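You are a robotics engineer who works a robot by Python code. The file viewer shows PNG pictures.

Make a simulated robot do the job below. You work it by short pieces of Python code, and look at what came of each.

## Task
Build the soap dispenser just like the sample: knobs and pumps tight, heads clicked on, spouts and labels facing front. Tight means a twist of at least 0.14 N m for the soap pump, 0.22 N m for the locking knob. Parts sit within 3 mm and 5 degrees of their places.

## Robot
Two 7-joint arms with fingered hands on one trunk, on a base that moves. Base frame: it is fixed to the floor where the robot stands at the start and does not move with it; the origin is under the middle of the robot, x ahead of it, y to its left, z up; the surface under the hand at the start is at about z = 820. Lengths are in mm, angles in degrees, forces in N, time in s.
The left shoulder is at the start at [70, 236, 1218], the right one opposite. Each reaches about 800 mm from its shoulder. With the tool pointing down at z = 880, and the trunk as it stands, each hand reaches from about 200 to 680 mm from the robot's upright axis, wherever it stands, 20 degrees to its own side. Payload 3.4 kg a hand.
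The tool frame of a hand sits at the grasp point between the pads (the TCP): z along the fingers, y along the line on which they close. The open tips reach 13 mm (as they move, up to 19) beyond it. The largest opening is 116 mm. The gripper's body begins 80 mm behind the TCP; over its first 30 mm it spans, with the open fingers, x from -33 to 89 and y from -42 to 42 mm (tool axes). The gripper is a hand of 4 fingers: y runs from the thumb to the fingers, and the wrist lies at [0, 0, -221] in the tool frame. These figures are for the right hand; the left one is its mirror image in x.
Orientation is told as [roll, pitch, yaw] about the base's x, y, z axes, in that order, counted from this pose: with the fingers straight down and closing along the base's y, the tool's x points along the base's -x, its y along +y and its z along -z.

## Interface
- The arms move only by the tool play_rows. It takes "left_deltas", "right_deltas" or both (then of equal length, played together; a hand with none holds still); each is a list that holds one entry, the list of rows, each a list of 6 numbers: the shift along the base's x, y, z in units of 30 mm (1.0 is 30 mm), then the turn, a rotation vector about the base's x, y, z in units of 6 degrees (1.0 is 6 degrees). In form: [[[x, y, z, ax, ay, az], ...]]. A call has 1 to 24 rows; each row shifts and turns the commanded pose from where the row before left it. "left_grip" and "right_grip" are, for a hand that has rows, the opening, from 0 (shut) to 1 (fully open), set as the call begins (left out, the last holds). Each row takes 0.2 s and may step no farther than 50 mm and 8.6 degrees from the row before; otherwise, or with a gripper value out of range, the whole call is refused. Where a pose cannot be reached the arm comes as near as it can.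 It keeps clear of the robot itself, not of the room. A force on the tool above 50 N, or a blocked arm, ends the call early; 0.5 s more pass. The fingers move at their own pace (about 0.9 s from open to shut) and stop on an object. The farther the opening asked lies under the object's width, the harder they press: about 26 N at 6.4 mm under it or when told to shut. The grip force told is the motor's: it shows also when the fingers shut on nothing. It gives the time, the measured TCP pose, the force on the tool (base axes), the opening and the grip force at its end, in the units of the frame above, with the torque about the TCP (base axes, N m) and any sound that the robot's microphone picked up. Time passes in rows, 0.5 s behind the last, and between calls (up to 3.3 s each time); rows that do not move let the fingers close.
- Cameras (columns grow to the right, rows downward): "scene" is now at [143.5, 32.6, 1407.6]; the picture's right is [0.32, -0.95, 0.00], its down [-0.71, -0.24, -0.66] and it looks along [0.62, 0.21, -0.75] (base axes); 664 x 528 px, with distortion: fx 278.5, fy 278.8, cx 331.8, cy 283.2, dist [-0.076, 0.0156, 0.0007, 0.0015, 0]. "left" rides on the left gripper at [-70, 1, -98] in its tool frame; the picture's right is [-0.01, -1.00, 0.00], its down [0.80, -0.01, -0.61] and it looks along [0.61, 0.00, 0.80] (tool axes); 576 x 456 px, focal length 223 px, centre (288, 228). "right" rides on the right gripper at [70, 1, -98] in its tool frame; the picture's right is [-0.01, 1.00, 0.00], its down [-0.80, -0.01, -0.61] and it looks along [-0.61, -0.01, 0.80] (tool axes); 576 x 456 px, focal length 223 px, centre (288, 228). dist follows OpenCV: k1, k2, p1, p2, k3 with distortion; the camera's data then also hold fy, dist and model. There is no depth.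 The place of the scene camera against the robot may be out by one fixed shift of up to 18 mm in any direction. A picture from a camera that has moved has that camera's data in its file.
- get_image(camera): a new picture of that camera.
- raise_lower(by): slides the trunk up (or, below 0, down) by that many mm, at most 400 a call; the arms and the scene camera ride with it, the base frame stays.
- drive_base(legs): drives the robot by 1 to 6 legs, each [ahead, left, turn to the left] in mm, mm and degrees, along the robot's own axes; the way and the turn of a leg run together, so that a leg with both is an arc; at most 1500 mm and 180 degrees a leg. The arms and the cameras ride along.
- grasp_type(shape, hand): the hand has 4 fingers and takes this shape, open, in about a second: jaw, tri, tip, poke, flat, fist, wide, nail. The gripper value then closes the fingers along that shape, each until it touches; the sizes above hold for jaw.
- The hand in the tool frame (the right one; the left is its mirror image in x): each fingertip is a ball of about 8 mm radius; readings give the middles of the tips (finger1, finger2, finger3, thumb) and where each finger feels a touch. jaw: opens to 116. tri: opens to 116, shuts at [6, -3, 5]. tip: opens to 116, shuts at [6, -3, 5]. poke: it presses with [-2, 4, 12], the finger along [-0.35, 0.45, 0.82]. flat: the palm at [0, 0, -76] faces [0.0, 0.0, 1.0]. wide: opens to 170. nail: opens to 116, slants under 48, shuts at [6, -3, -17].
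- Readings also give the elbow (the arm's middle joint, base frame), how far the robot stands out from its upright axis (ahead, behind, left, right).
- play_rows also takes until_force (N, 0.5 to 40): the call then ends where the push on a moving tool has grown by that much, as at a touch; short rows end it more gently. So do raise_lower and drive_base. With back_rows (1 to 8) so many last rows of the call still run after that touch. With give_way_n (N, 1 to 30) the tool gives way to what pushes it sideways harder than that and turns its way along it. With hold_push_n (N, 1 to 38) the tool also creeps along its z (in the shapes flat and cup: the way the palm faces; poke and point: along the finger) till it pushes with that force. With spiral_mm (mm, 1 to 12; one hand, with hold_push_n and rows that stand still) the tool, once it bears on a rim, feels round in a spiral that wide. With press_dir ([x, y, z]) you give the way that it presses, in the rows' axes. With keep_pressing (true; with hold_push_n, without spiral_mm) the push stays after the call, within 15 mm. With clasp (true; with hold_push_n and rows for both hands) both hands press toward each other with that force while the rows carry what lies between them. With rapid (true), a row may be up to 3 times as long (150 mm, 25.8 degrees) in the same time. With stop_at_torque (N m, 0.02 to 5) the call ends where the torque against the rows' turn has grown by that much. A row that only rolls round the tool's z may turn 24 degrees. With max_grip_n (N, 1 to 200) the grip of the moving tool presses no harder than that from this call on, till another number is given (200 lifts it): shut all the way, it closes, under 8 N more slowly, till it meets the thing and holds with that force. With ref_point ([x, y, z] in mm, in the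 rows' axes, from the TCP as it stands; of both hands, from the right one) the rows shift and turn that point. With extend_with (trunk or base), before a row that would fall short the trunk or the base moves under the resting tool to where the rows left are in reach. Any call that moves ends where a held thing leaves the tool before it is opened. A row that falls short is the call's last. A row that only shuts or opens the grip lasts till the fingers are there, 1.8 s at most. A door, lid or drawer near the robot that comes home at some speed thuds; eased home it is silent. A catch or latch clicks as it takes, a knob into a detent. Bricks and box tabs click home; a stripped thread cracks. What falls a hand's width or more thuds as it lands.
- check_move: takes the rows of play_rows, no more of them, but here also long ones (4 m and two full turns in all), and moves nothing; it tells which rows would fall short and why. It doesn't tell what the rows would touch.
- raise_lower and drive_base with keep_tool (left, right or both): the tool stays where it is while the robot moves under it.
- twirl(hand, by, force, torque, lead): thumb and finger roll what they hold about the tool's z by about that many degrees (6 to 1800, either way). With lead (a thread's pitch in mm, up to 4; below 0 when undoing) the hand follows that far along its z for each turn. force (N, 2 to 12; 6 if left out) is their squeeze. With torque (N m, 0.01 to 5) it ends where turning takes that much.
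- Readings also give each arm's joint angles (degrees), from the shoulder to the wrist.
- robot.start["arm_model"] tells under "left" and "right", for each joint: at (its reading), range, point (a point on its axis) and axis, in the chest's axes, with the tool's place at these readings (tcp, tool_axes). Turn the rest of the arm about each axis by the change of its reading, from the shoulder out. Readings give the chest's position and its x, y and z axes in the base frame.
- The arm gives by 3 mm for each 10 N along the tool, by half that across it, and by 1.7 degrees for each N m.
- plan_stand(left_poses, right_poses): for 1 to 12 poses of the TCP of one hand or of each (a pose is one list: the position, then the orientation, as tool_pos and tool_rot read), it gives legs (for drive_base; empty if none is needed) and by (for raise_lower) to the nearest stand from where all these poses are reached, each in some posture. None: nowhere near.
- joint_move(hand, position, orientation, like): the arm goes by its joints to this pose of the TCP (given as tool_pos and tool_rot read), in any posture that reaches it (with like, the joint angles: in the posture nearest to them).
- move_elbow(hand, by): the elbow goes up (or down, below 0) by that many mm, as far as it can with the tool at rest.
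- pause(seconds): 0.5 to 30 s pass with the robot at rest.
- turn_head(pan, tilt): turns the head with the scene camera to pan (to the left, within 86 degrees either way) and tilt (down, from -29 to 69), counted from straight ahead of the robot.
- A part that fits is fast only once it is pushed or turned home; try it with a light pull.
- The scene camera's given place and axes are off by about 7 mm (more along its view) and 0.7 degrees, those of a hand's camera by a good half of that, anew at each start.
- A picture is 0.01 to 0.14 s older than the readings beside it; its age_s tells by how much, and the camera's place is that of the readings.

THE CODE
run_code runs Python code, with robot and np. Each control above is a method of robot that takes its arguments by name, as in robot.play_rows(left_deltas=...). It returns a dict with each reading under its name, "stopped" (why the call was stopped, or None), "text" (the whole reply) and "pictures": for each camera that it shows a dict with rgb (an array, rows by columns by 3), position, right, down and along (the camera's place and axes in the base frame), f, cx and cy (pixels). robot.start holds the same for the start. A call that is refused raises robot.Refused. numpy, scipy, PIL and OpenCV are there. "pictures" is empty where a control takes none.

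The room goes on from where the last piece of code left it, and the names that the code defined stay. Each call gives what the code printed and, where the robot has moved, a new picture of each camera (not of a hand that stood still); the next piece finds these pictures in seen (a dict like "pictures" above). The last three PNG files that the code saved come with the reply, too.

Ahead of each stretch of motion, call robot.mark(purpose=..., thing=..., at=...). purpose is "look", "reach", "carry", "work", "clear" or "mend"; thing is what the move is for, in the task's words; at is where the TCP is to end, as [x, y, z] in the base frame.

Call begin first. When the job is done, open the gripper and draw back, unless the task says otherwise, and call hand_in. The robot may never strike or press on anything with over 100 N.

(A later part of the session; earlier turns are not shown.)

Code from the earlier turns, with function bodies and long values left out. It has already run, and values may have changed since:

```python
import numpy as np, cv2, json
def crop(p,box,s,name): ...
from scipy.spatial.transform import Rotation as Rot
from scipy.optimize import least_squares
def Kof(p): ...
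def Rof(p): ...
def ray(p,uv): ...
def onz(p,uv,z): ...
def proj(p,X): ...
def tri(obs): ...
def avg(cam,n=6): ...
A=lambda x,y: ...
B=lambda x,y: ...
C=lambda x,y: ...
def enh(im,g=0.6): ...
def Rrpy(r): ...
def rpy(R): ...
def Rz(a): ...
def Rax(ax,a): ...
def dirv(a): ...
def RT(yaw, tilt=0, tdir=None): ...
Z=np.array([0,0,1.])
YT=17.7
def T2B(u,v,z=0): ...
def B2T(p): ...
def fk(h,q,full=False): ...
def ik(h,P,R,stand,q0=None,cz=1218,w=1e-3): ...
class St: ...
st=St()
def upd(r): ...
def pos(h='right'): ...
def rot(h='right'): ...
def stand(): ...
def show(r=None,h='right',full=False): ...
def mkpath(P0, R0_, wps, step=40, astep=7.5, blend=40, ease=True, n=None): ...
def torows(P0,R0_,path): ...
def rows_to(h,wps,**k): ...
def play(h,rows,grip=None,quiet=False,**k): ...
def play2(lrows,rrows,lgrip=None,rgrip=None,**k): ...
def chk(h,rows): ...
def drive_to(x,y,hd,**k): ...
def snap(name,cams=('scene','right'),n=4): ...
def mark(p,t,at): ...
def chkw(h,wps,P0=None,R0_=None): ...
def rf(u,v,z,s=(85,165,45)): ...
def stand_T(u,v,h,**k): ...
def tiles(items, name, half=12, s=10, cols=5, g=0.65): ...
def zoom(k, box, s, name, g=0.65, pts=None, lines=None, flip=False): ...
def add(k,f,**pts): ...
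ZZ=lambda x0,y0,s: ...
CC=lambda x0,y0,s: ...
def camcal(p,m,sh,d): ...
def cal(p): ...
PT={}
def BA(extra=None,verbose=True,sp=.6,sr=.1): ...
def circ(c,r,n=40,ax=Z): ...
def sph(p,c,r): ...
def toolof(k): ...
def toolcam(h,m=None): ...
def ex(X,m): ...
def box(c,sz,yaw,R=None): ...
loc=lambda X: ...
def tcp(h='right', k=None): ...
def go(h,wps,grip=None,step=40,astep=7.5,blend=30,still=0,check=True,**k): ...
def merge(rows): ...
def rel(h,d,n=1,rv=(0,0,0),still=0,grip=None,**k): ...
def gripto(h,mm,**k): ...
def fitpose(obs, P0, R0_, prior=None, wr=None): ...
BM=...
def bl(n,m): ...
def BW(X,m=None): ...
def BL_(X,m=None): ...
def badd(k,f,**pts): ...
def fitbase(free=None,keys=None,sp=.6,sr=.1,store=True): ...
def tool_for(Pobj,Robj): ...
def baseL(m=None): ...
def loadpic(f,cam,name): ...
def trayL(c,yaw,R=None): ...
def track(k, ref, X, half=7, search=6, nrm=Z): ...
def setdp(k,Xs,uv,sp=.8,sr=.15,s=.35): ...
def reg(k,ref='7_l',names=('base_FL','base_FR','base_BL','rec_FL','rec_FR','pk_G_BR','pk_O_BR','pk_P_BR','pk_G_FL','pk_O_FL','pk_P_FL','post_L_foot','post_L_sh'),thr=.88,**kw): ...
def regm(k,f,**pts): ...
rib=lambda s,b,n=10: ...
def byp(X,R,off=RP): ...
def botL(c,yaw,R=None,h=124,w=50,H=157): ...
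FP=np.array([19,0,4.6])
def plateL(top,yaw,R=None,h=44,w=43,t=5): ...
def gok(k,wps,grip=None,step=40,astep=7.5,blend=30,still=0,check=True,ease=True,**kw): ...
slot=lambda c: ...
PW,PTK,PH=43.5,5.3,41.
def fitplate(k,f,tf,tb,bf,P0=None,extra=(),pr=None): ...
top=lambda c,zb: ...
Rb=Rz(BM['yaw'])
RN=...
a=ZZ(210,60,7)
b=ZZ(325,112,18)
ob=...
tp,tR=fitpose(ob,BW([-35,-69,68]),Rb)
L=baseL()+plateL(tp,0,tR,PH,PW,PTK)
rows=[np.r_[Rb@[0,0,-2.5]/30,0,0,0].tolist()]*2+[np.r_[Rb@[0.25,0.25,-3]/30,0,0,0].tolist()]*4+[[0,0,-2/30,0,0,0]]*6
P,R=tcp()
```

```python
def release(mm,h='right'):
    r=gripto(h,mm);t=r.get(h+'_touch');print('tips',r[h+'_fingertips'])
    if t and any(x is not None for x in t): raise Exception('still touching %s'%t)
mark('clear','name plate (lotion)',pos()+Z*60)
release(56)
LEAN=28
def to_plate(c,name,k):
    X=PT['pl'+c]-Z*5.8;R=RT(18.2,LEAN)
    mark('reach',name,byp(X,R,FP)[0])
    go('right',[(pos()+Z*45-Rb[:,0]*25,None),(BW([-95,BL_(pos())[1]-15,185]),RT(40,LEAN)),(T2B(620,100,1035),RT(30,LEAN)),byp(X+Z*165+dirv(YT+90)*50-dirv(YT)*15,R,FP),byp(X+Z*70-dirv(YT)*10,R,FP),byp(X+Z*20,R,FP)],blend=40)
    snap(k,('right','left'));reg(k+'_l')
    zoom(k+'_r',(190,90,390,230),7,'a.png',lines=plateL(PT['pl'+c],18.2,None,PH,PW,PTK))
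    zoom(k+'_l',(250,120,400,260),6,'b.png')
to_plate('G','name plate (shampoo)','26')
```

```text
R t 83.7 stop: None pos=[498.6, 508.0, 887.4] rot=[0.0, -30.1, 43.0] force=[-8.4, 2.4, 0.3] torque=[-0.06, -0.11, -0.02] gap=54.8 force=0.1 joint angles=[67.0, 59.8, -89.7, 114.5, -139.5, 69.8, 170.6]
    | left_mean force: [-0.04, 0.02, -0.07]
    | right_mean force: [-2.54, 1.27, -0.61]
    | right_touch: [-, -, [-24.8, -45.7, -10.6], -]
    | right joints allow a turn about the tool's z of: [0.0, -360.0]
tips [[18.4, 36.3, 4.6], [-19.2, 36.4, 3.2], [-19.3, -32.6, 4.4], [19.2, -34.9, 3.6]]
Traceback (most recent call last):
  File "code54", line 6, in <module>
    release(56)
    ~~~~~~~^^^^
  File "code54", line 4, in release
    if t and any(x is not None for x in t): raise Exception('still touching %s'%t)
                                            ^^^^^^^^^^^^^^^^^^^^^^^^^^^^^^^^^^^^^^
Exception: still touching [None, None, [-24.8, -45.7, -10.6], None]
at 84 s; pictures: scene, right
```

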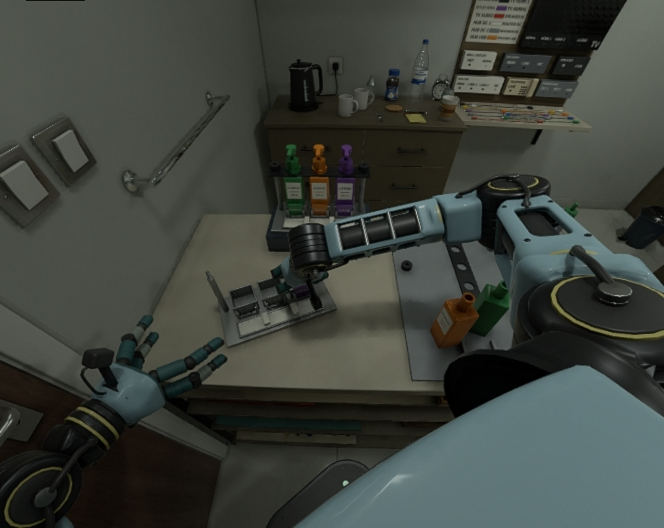

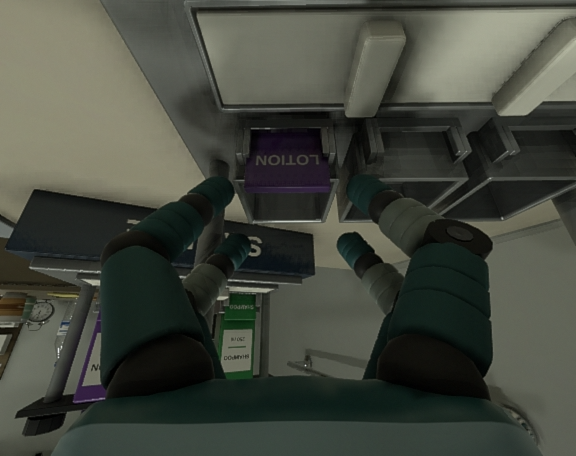

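```python
r=rel('right',Rb@[-16,2,8],2);P,R=tcp();print(BL_(P+R@FP))
for ph in (36,40,44):
    R=RT(BM['yaw'],ph);Rp=RT(18.2,ph);print(ph)
    chkw('right',[(BW([-95,-80,185]),RT(40,ph)),(T2B(620,100,1035),RT(30,ph)),byp(PT['plG']+Z*165,Rp,FP),byp(PT['plG']-Z*6,Rp,FP),byp(PT['plG']+Z*165,Rp,FP),(T2B(620,100,1035),RT(30,ph)),byp(slot('G')+Z*180-Rb[:,0]*30,R,FP),byp(slot('G')+Z*80,R,FP),byp(slot('G')+Z*39,R,FP)])
```

```text
R t 84.7 stop: None pos=[490.2, 498.7, 896.1] rot=[0.1, -30.0, 42.7] force=[-0.4, 0.6, 1.3] torque=[-0.01, 0.0, 0.0] gap=59.0 force=0.1 joint angles=[67.0, 61.4, -89.2, 118.6, -139.7, 72.0, 172.0]
    | right joints allow a turn about the tool's z of: [0.0, -360.0]
[-48.43 -68.8   49.72]
36
CHK right hand would fall short: row 2, 3, 4, 5, 6, 7 (row 2: joint 4, 7 at its end (1 is at the shoulder); short by 178.0 mm and 9.0 degrees; another posture of the arm reaches the last pose; with extend_with the robot looks for a place from which the rows are in reach)
40
CHK right hand would fall short: row 2, 3, 4, 5, 6, 7 (row 2: joint 4, 7 at its end (1 is at the shoulder); short by 199.0 mm and 10.0 degrees; another posture of the arm reaches the last pose; with extend_with the robot looks for a place from which the rows are in reach)
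44
CHK right hand would fall short: row 1, 2, 3, 4, 5, 6, 7, 9 (row 1: joint 4, 7 at its end (1 is at the shoulder); short by 13.0 mm and 1.0 degrees; another posture of the arm reaches the last pose; with extend_with the robot looks for a place from which the rows are in reach)
at 85 s; pictures: scene, right
```

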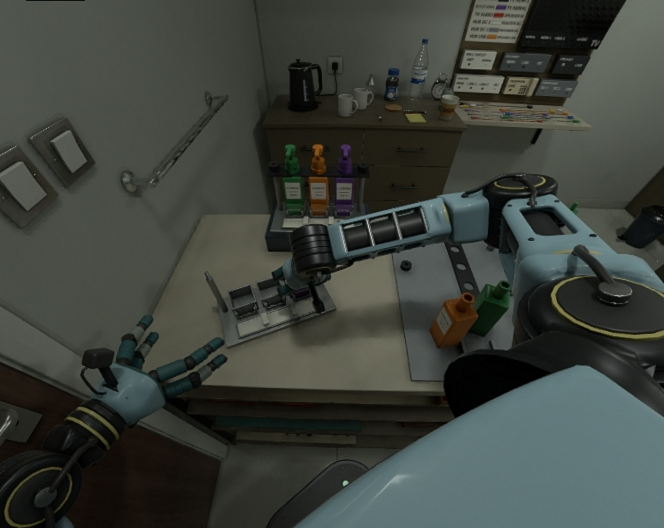

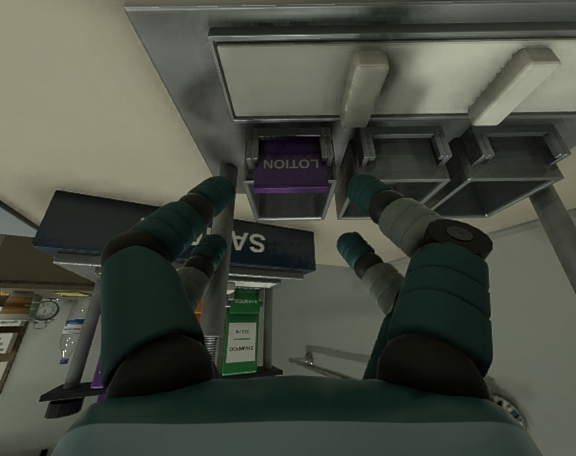

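```python
X=PT['plO']-Z*5.8;R=RT(18.2,10)
mark('reach','name plate (shower gel)',byp(X,R,FP)[0])
go('right',[(BW([-58,-55,110]),RT(42.7,20)),(BW([-62,-60,195]),RT(40,8)),(T2B(650,100,1040),RT(30,5)),byp(X+Z*180+dirv(YT+90)*70-dirv(YT)*10,R,FP),byp(X+Z*90-dirv(YT)*6,R,FP),byp(X+Z*20,R,FP)],blend=40)
snap('26',('right','left'));reg('26_l')
zoom('26_r',(190,100,390,240),7,'a.png',lines=plateL(PT['plO'],18.2,None,PH,PW,PTK))
zoom('26_l',(250,120,400,260),6,'b.png');print(st.r['chest position'])
```

```text
R t 91.0 stop: None pos=[747.1, -157.7, 891.5] rot=[0.1, -10.2, 18.4] force=[0.6, 0.2, 0.4] torque=[-0.04, -0.04, -0.01] gap=56.2 force=0.1 joint angles=[108.3, 110.0, -124.6, 33.5, -72.2, 67.2, 51.0]
    | right joints allow a turn about the tool's z of: [120.0, -220.0]
reg 26_l 9 pts [ 0.42 -0.19 -0.69 -0.01  0.06 -0.05] rms 0.12
[13.1, 211.7, 1220.5]
at 91 s; pictures: scene, right, a.png, b.png
```

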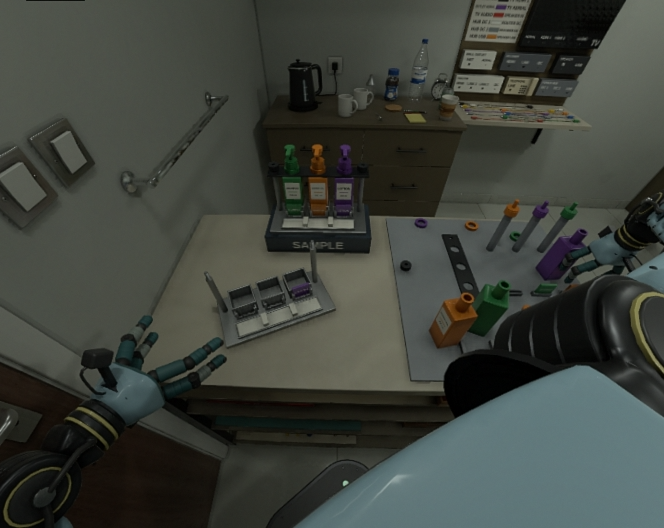

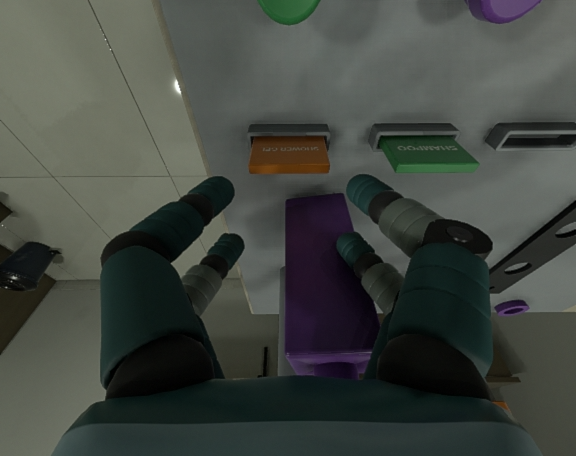

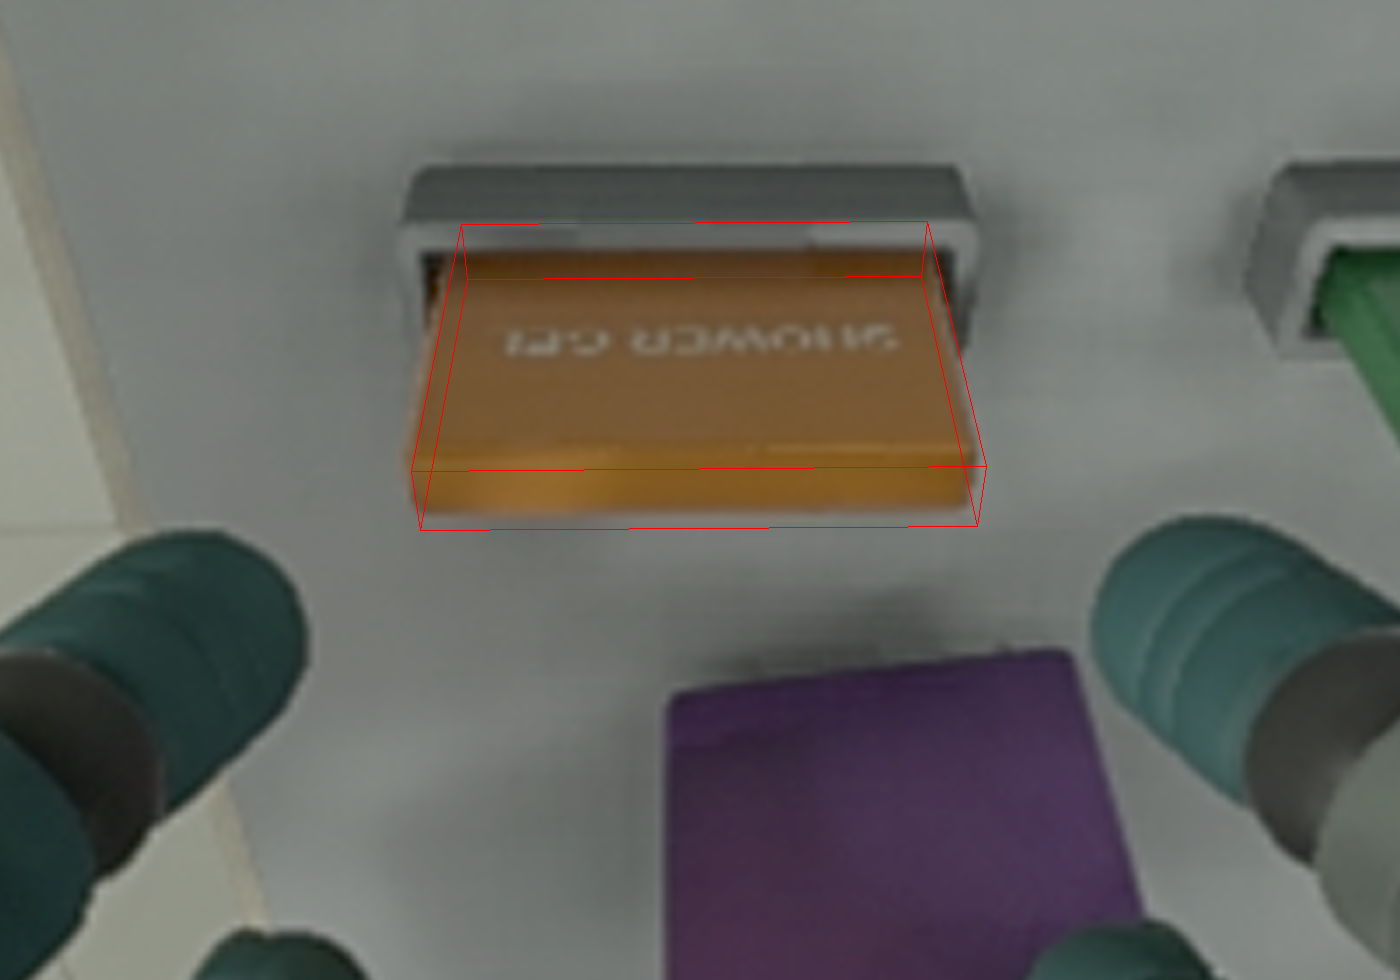

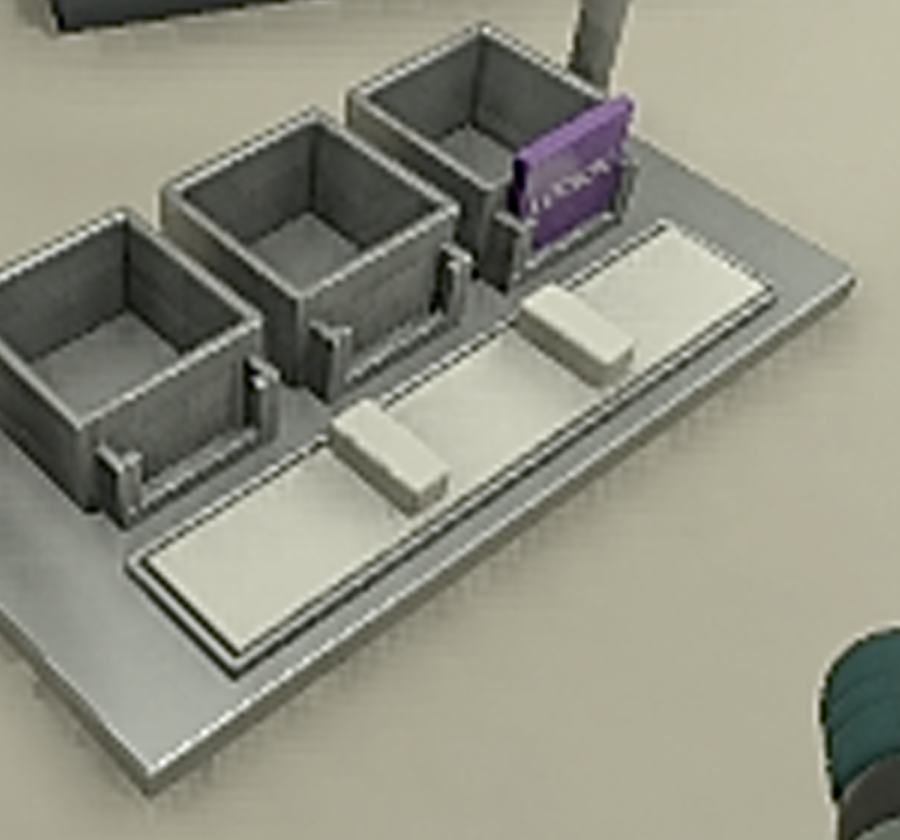

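```python
def fit_top(k,f,c4,X0,yaw0):
    c=cal(k);loc=np.array([(-PTK/2,-PW/2,0),(-PTK/2,PW/2,0),(PTK/2,PW/2,0),(PTK/2,-PW/2,0)]);uv=np.array([f(*u) for u in c4])
    s=least_squares(lambda x:np.r_[(proj(c,x[:3]+loc@Rz(x[3]).T)-uv).ravel()/.4,(x[:3]-X0)/1.0],np.r_[X0,yaw0]);print('top',B2T(s.x[:3]),s.x[3],s.x[:3]-X0,(s.fun[:8]*.4).round(1));return s.x[:3],s.x[3]
X,y=fit_top('26_r',ZZ(190,100,7),[(408,452),(975,447),(968,508),(415,513)],PT['plO'],18.2)
gok('26_r',[byp(X-Z*6.2,RT(y,10),FP)],step=8)
snap('27',('right',))
X2,y2=None,None
zoom('27_r',(190,120,390,260),7,'a.png',lines=plateL(X,y,None,PH,PW,PTK))
```

```text
top [ 643.81 -377.53  868.62] 18.293815270963954 [-0.29 -0.67 -1.76] [-0.3  0.1  0.3  0.1  0.  -0.1  0.  -0.1]
R t 92.5 stop: None pos=[743.9, -160.3, 869.8] rot=[-0.2, -10.1, 17.9] force=[-0.2, -0.1, 0.0] torque=[0.04, 0.04, 0.0] gap=56.2 force=0.1 joint angles=[115.0, 109.7, -133.3, 30.7, -70.4, 65.0, 49.5]
    | right joints allow a turn about the tool's z of: [120.0, -220.0]
at 93 s; pictures: scene, right, a.png
```

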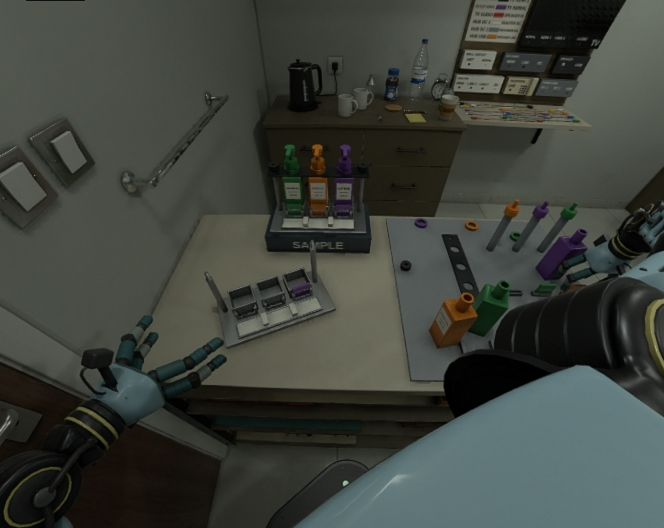

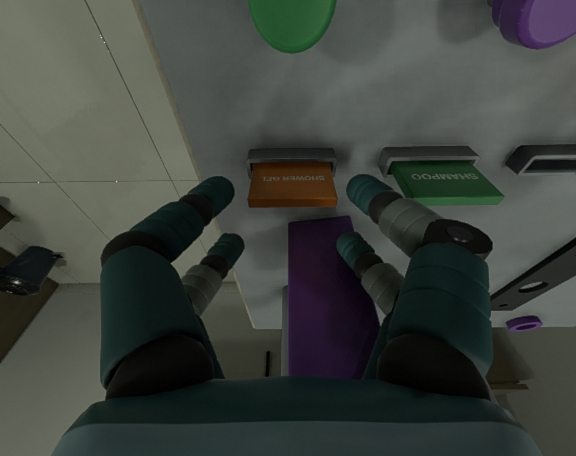

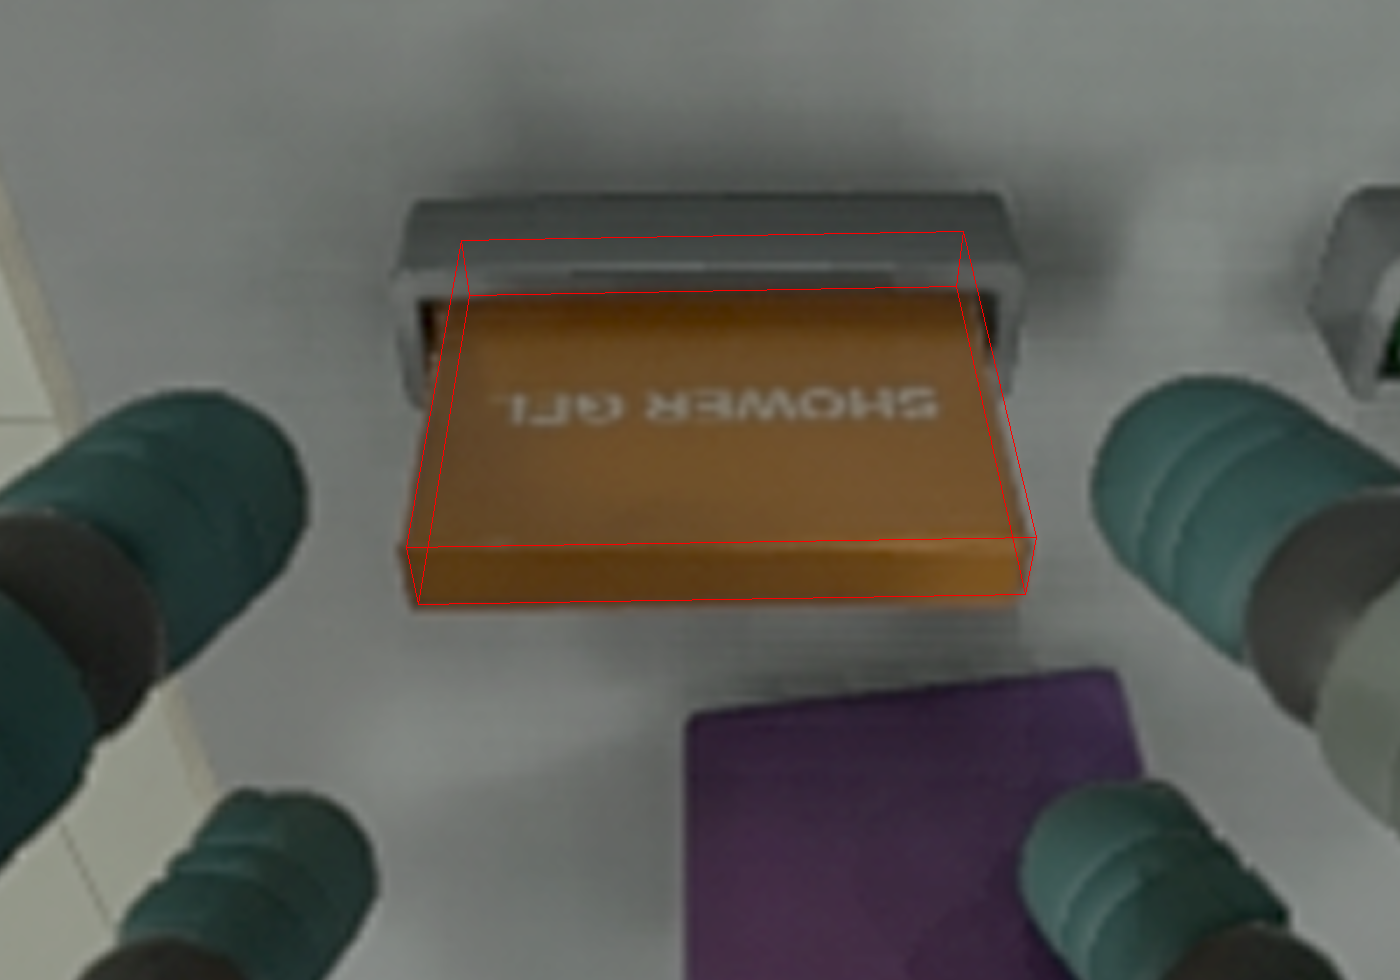

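```python
X2,y2=fit_top('27_r',ZZ(190,120,7),[(401,549),(1029,543),(1021,603),(412,609)],X,y)
P,R=toolof('27_r');e=Rz(-y2)@(P+R@FP-X2);print('pinch in plate',e)
if abs(e[0])>1.2: rel('right',Rz(y2)@[-e[0],0,0],1)
r=gripto('right',26,max_grip_n=8);print(r['right_fingertips'])
mark('carry','name plate (shower gel)',byp(slot('O')+Z*41,RT(42.7,10),FP)[0])
rel('right',[0,0,22],3)
snap('28',('right',))
zoom('28_r',(190,120,390,260),7,'a.png')
```

```text
top [ 644.   -377.92  868.9 ] 17.825824147551124 [ 0.3  -0.32  0.27] [ 0.   0.2  0.3  0.2 -0.2 -0.2 -0.  -0.2]
pinch in plate [-2.48 -0.92 -6.61]
R t 93.1 stop: None pos=[745.0, -159.3, 870.5] rot=[-0.2, -10.1, 17.9] force=[-0.6, -0.2, 0.2] torque=[0.0, -0.03, 0.02] gap=56.2 force=0.1 joint angles=[116.4, 109.1, -134.6, 29.5, -70.2, 65.2, 49.0]
    | right joints allow a turn about the tool's z of: [120.0, -220.0]
R t 94.4 stop: None pos=[744.5, -160.5, 870.7] rot=[-0.2, -10.1, 17.9] force=[0.0, -0.3, -0.4] torque=[0.01, 0.01, -0.02] gap=34.5 force=7.7 joint angles=[116.5, 109.0, -134.6, 29.4, -70.1, 65.3, 49.0]
    | left_mean force: [0.12, 0.26, 0.01]
    | right_mean force: [0.01, 0.01, 0.26]
    | right_touch: [[18.4, 22.8, 5.6], -, -, [18.6, -20.8, 4.0]]
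    | right joints allow a turn about the tool's z of: [120.0, -220.0]
[[19.4, 29.5, 5.4], [-19.2, 14.6, 0.9], [-18.6, -13.9, 1.5], [19.0, -26.6, 4.5]]
R t 95.5 stop: None pos=[746.5, -160.6, 892.6] rot=[-0.2, -10.1, 17.9] force=[-0.4, 0.2, -0.4] torque=[0.03, 0.01, -0.02] gap=34.0 force=7.9 joint angles=[106.9, 110.1, -124.4, 33.9, -71.3, 66.8, 51.4]
    | right_touch: [[19.1, 23.1, 5.4], -, -, [19.1, -20.9, 3.8]]
    | right joints allow a turn about the tool's z of: [120.0, -220.0]
at 95 s; pictures: scene, right, a.png
```

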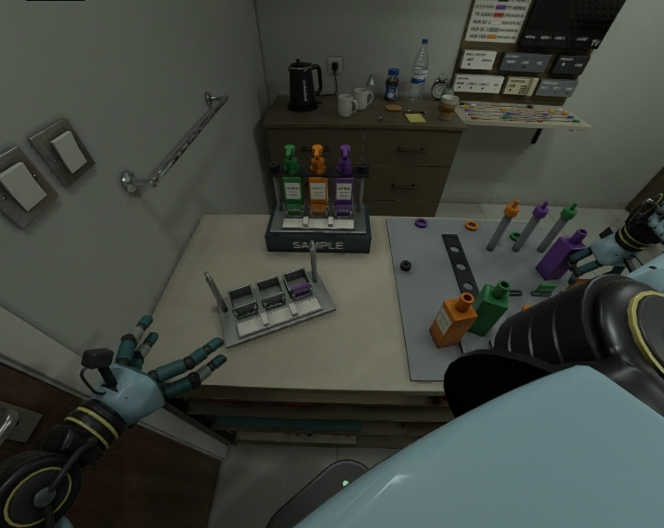

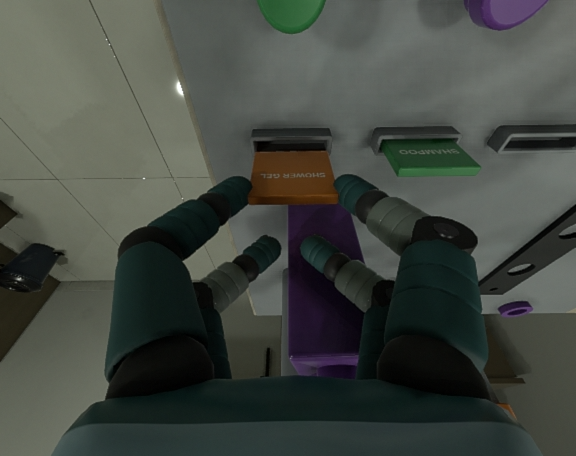

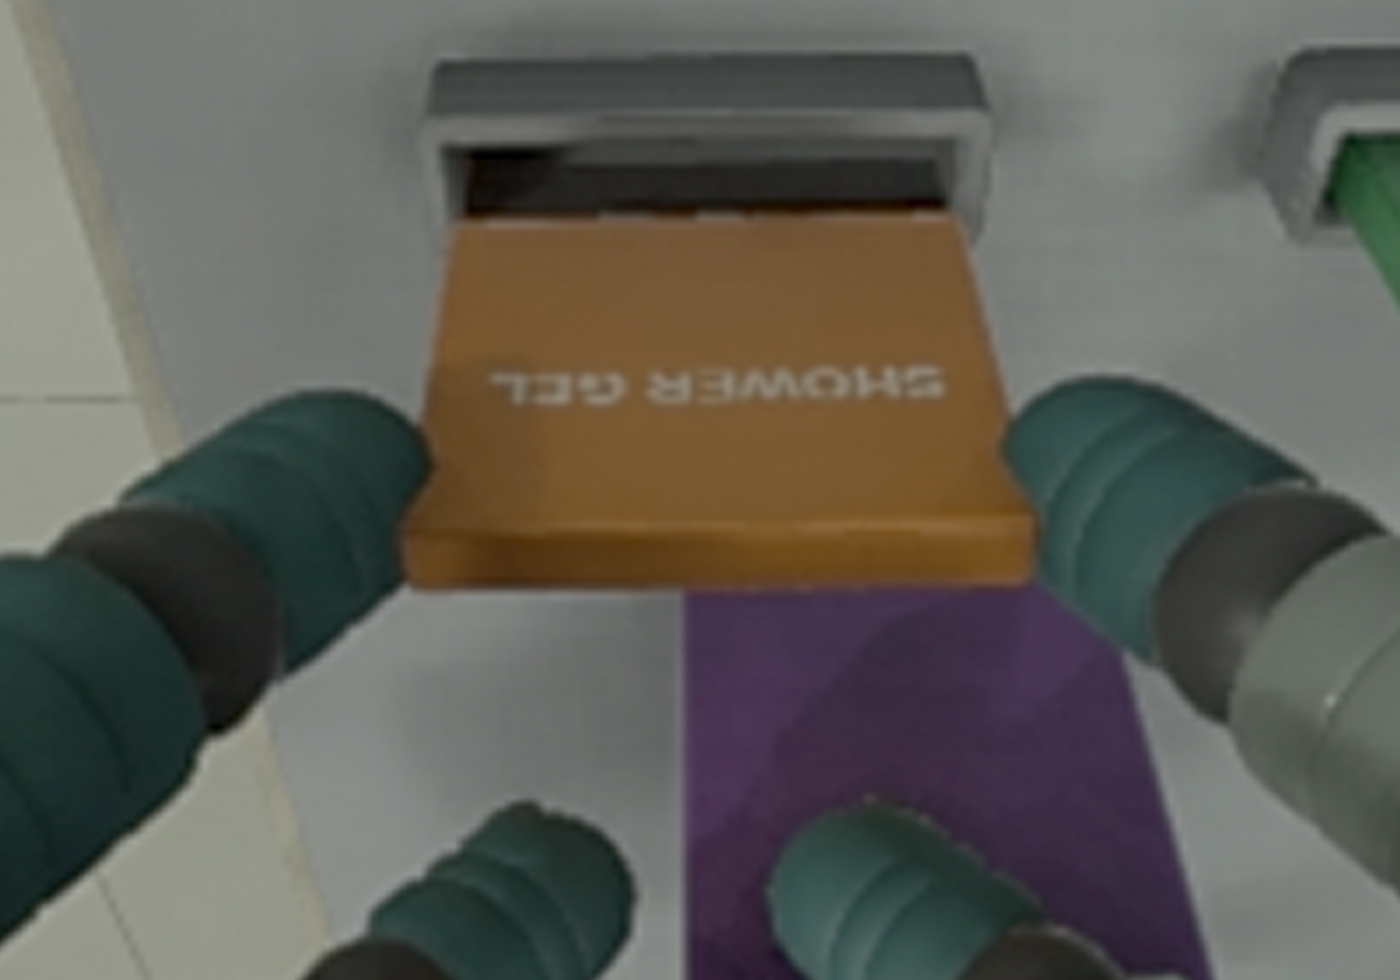

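```python
G_t,G_R=fitplate('28_r',ZZ(190,120,7),[(402,530),(1039,520)],[(409,591),(1032,583)],[(455,220),(959,213)])
Rb=Rz(BM['yaw'])
go('right',[(pos()+Z*70-dirv(YT)*10,None),(pos()+Z*150+dirv(YT+90)*80-dirv(YT)*10,RT(20,8)),(T2B(650,100,1050),RT(32,5)),tool_for(top('O',165)-Rb[:,0]*25-Rb[:,1]*10,Rb),tool_for(top('O',80)-Rb[:,0]*3,Rb),tool_for(top('O',35)-Rb[:,0]*1,Rb)],blend=40)
snap('29',('right','left'));reg('29_l');reg('29_r','23_r',RN,thr=.85)
P,R=toolof('29_r');L=baseL()+plateL(P+R@G_t,0,R@G_R,PH,PW,PTK)
print('foot',BL_(P+R@G_t-R@G_R@Z*PH),Rot.from_matrix(Rb.T@R@G_R).as_euler('xyz',degrees=True))
zoom('29_r',(170,70,410,240),6,'a.png',lines=L)
zoom('29_l',(290,110,360,195),12,'b.png',lines=L)
```

```text
res [-0.2  0.2  0.3  0.3  0.3 -0.2 -0.4 -0.4 -0.3  0.1  0.4  0.1]
in tool [17.47  1.25 -2.22] [-0.52 10.33 -0.25]
R t 102.8 stop: None pos=[456.7, 564.7, 908.4] rot=[0.3, -10.2, 42.9] force=[-0.4, 0.3, 0.1] torque=[0.01, -0.03, -0.01] gap=33.6 force=8.2 joint angles=[70.7, 41.5, -80.6, 92.9, -113.8, 82.7, 156.2]
    | right_touch: [[19.0, 22.0, 5.5], -, -, [18.7, -21.9, 4.8]]
    | right joints allow a turn about the tool's z of: [20.0, -330.0]
reg 29_l 7 pts [ 0.57 -0.23 -0.51 -0.04  0.02 -0.08] rms 0.17
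reg 29_r 3 pts [-0.37 -0.59  0.08 -0.09 -0.02  0.06] rms 0.08
foot [-30.54   2.96  32.95] [-0.19  0.21  0.02]
at 103 s; pictures: scene, right, a.png, b.png
```

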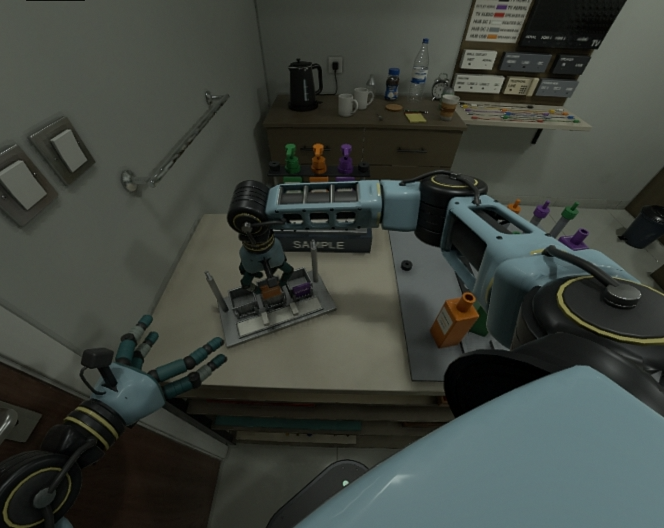

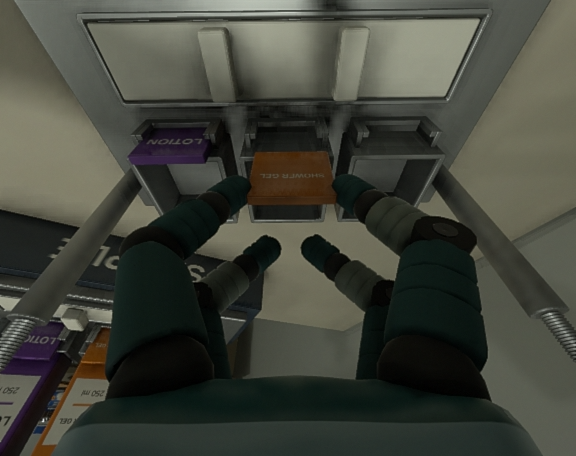

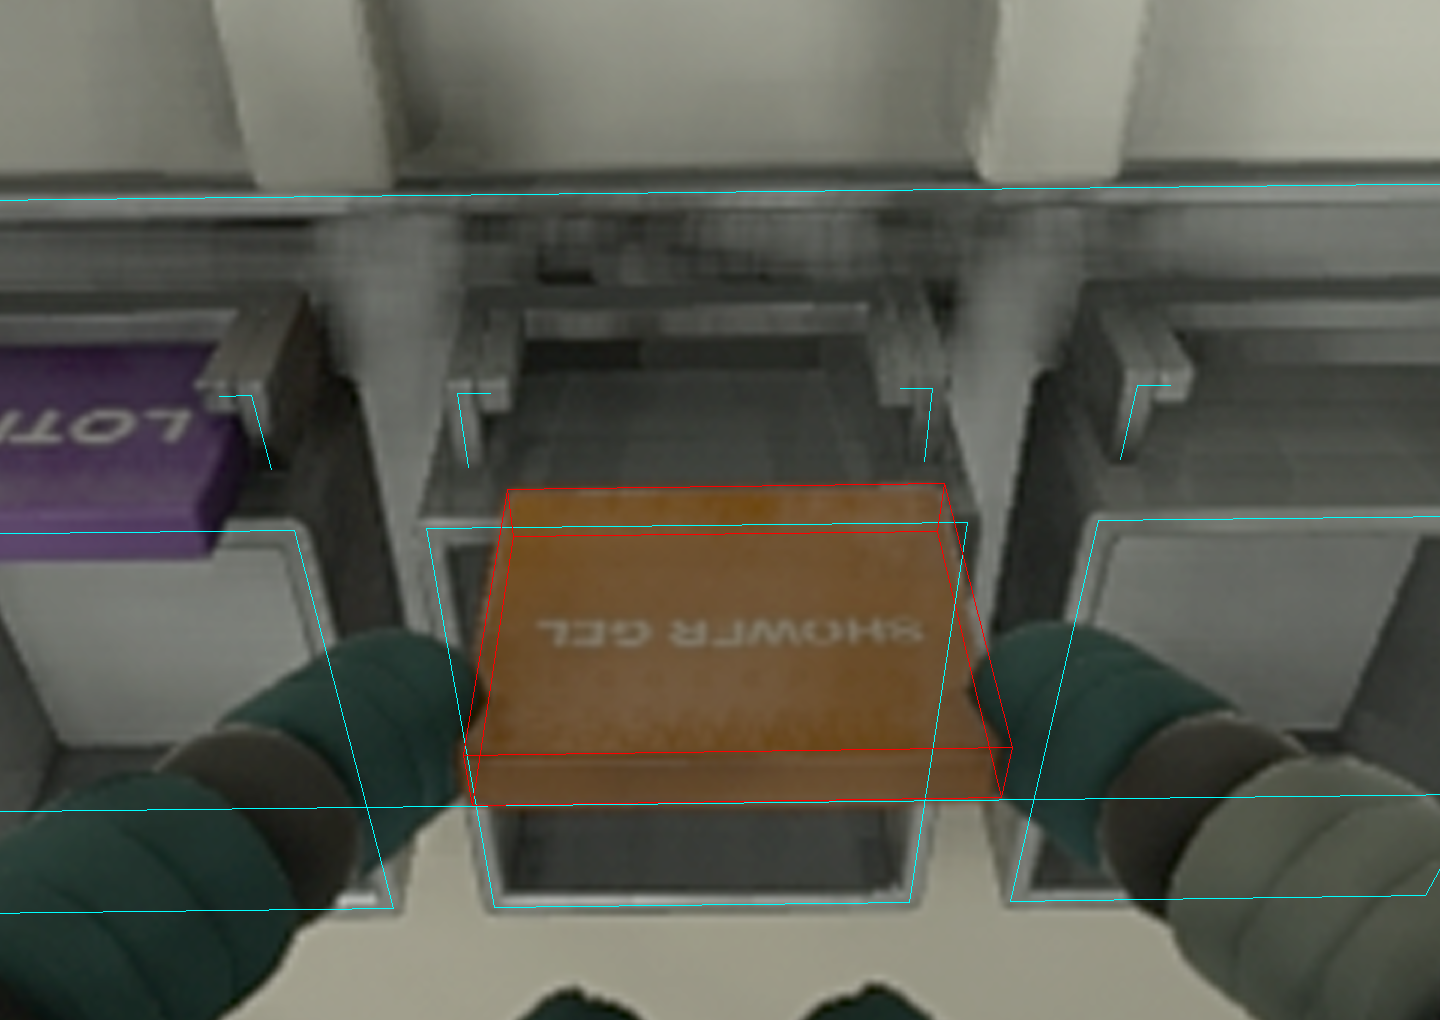

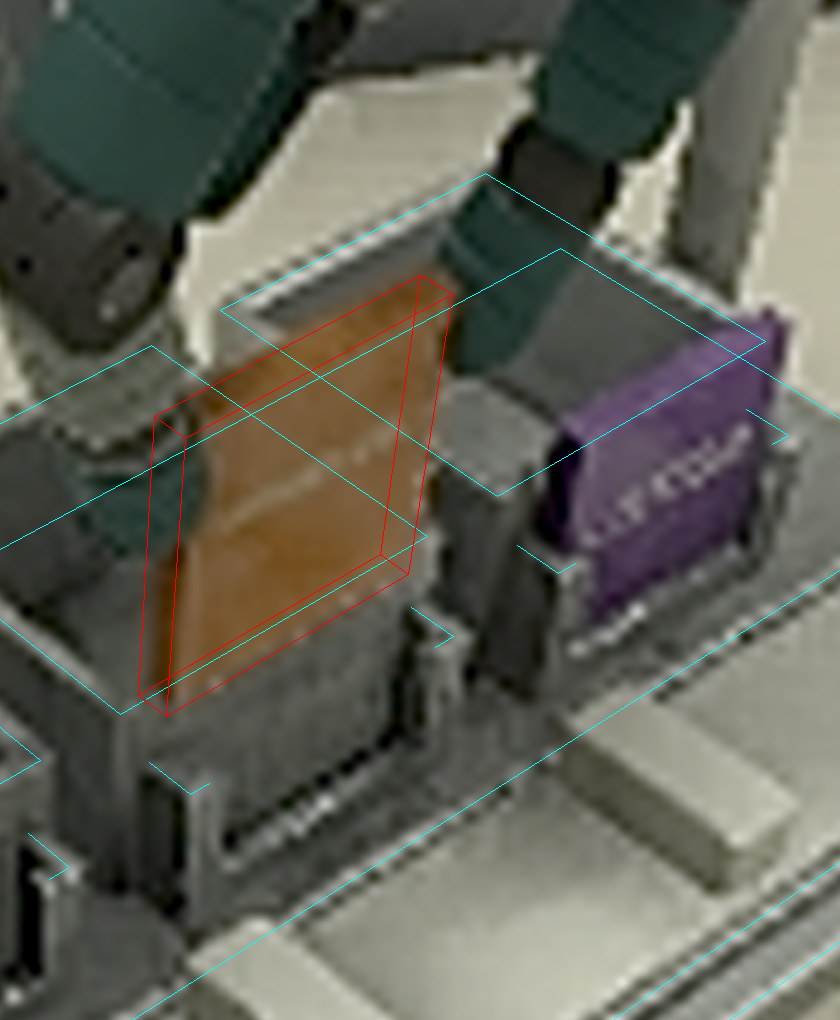

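```python
a=ZZ(170,70,6);b=ZZ(290,110,12)
regm('29_r',a,pk_O_FR=(430,531),pk_O_FL=(968,527),pk_P_FL=(300,533),pk_G_FR=(1095,524),pk_O_BR=(493,905),pk_O_BL=(915,900),lip_O_R=(492,393),ch_O_R=(472,466),lip_G_R=(1172,383),ch_G_R=(1118,460))
ob=[('29_r',(-PTK/2,-PW/2,-PH),a(505,490)),('29_r',(-PTK/2,PW/2,-PH),a(945,485)),('29_r',(-PTK/2,-PW/2,0),a(461,762)),('29_r',(-PTK/2,PW/2,0),a(1006,753)),('29_r',(PTK/2,0,0),a(733,807)),('29_l',(-PTK/2,PW/2,-PH),b(178,703)),('29_l',(-PTK/2,-PW/2,-PH),b(412,560)),('29_l',(-PTK/2,-PW/2,0),b(458,285))]
tp,tR=fitpose(ob,BW([-31,2,75]),Rb)
ft=BL_(tp-tR@Z*PH);print('top',BL_(tp),'foot',ft,Rot.from_matrix(Rb.T@tR).as_euler('xyz',degrees=True))
d=np.array([-33.2,0,0])-ft;d[2]=0
rel('right',Rb@d,2)
snap('30',('right','left'));reg('30_l');reg('30_r','29_r',RN,thr=.85)
P0,R0_=toolof('29_r');G_t,G_R=R0_.T@(tp-P0),R0_.T@tR
P,R=toolof('30_r');L=baseL()+plateL(P+R@G_t,0,R@G_R,PH,PW,PTK)
print('foot',BL_(P+R@G_t-R@G_R@Z*PH))
zoom('30_r',(200,100,380,220),7,'a.png',lines=L)
```

```text
reg 29_r 10 pts [-0.61 -1.07  0.49 -0.02 -0.04  0.02] rms 0.39
res [ 0.   0.2 -0.3 -0.1 -0.5  0.   0.5  0.1  0.   0.1 -0.5  0.6  0.2  0.7  0.   0.1]
top [-30.74   2.52  75.12] foot [-31.12   2.6   34.13] [0.11 0.53 0.27]
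R t 103.7 stop: None pos=[457.3, 559.2, 909.3] rot=[0.3, -10.2, 42.9] force=[0.0, -0.5, -0.4] torque=[-0.01, 0.02, 0.01] gap=33.6 force=7.9 joint angles=[70.5, 42.8, -80.5, 94.6, -113.8, 82.8, 156.6]
    | right_touch: [[19.0, 21.8, 5.2], -, -, [18.8, -22.1, 5.6]]
    | right joints allow a turn about the tool's z of: [20.0, -330.0]
reg 30_l 7 pts [ 0.64 -0.33 -0.52 -0.03  0.01 -0.06] rms 0.14
reg 30_r 14 pts [-0.09 -0.67 -0.15  0.06  0.    0.07] rms 1.56
foot [-34.84  -2.06  34.85]
at 104 s; pictures: scene, right, a.png
```

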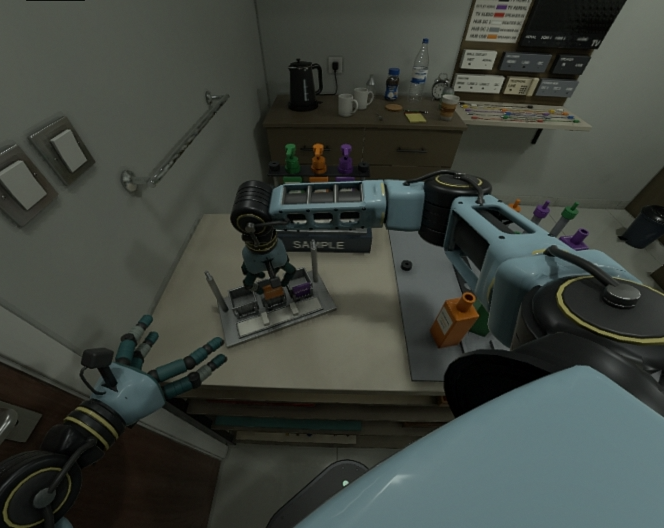

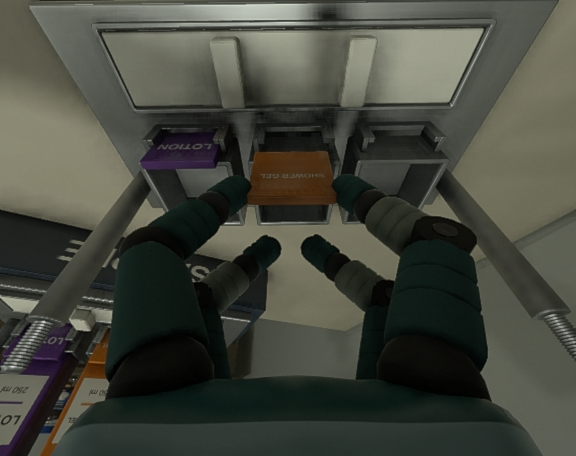

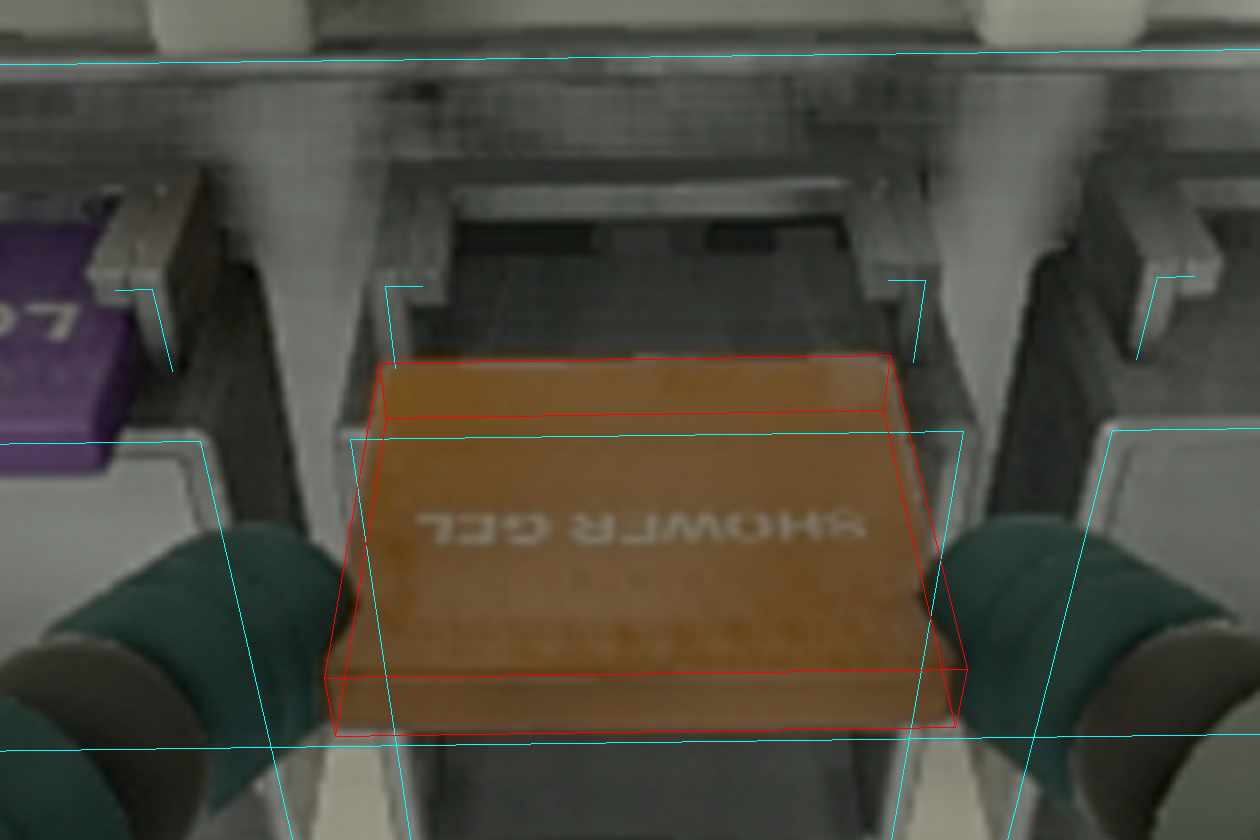

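```python
rows=[np.r_[Rb@[0.7,1.0,-1.5]/30,0,0,0].tolist()]*2+[[0,0,-2.5/30,0,0,0]]*12
r=play('right',rows,until_force=2.5);P,R=tcp();print('foot',BL_(P+R@G_t-R@G_R@Z*PH))
snap('31',('right','left'));reg('31_l')
zoom('31_r',(200,100,380,220),7,'a.png')
zoom('31_l',(290,110,360,195),10,'b.png')
```

```text
R t 105.7 stop: stopped in row 8 (right hand): the force on the tool changed by as much as was asked; the commanded pose now lies on the row's line, as far along as the tool got pos=[455.6, 560.1, 898.2] rot=[0.3, -10.1, 42.9] force=[-0.4, -0.3, -0.1] torque=[-0.02, -0.02, -0.01] gap=34.2 force=8.1 joint angles=[69.4, 42.3, -80.9, 93.8, -114.7, 81.7, 156.6]
    | right_touch: [[18.5, 22.8, 5.4], -, -, [19.9, -20.5, 3.5]]
    | right joints allow a turn about the tool's z of: [20.0, -330.0]
    | stopped in row 8 (right hand): the force on the tool changed by as much as was asked; the commanded pose now lies on the row's line, as far along as the tool got
foot [-35.66  -0.53  23.43]
reg 31_l 7 pts [ 0.48 -0.27 -0.61 -0.07  0.02 -0.07] rms 0.17
at 106 s; pictures: scene, right, a.png, b.png
```

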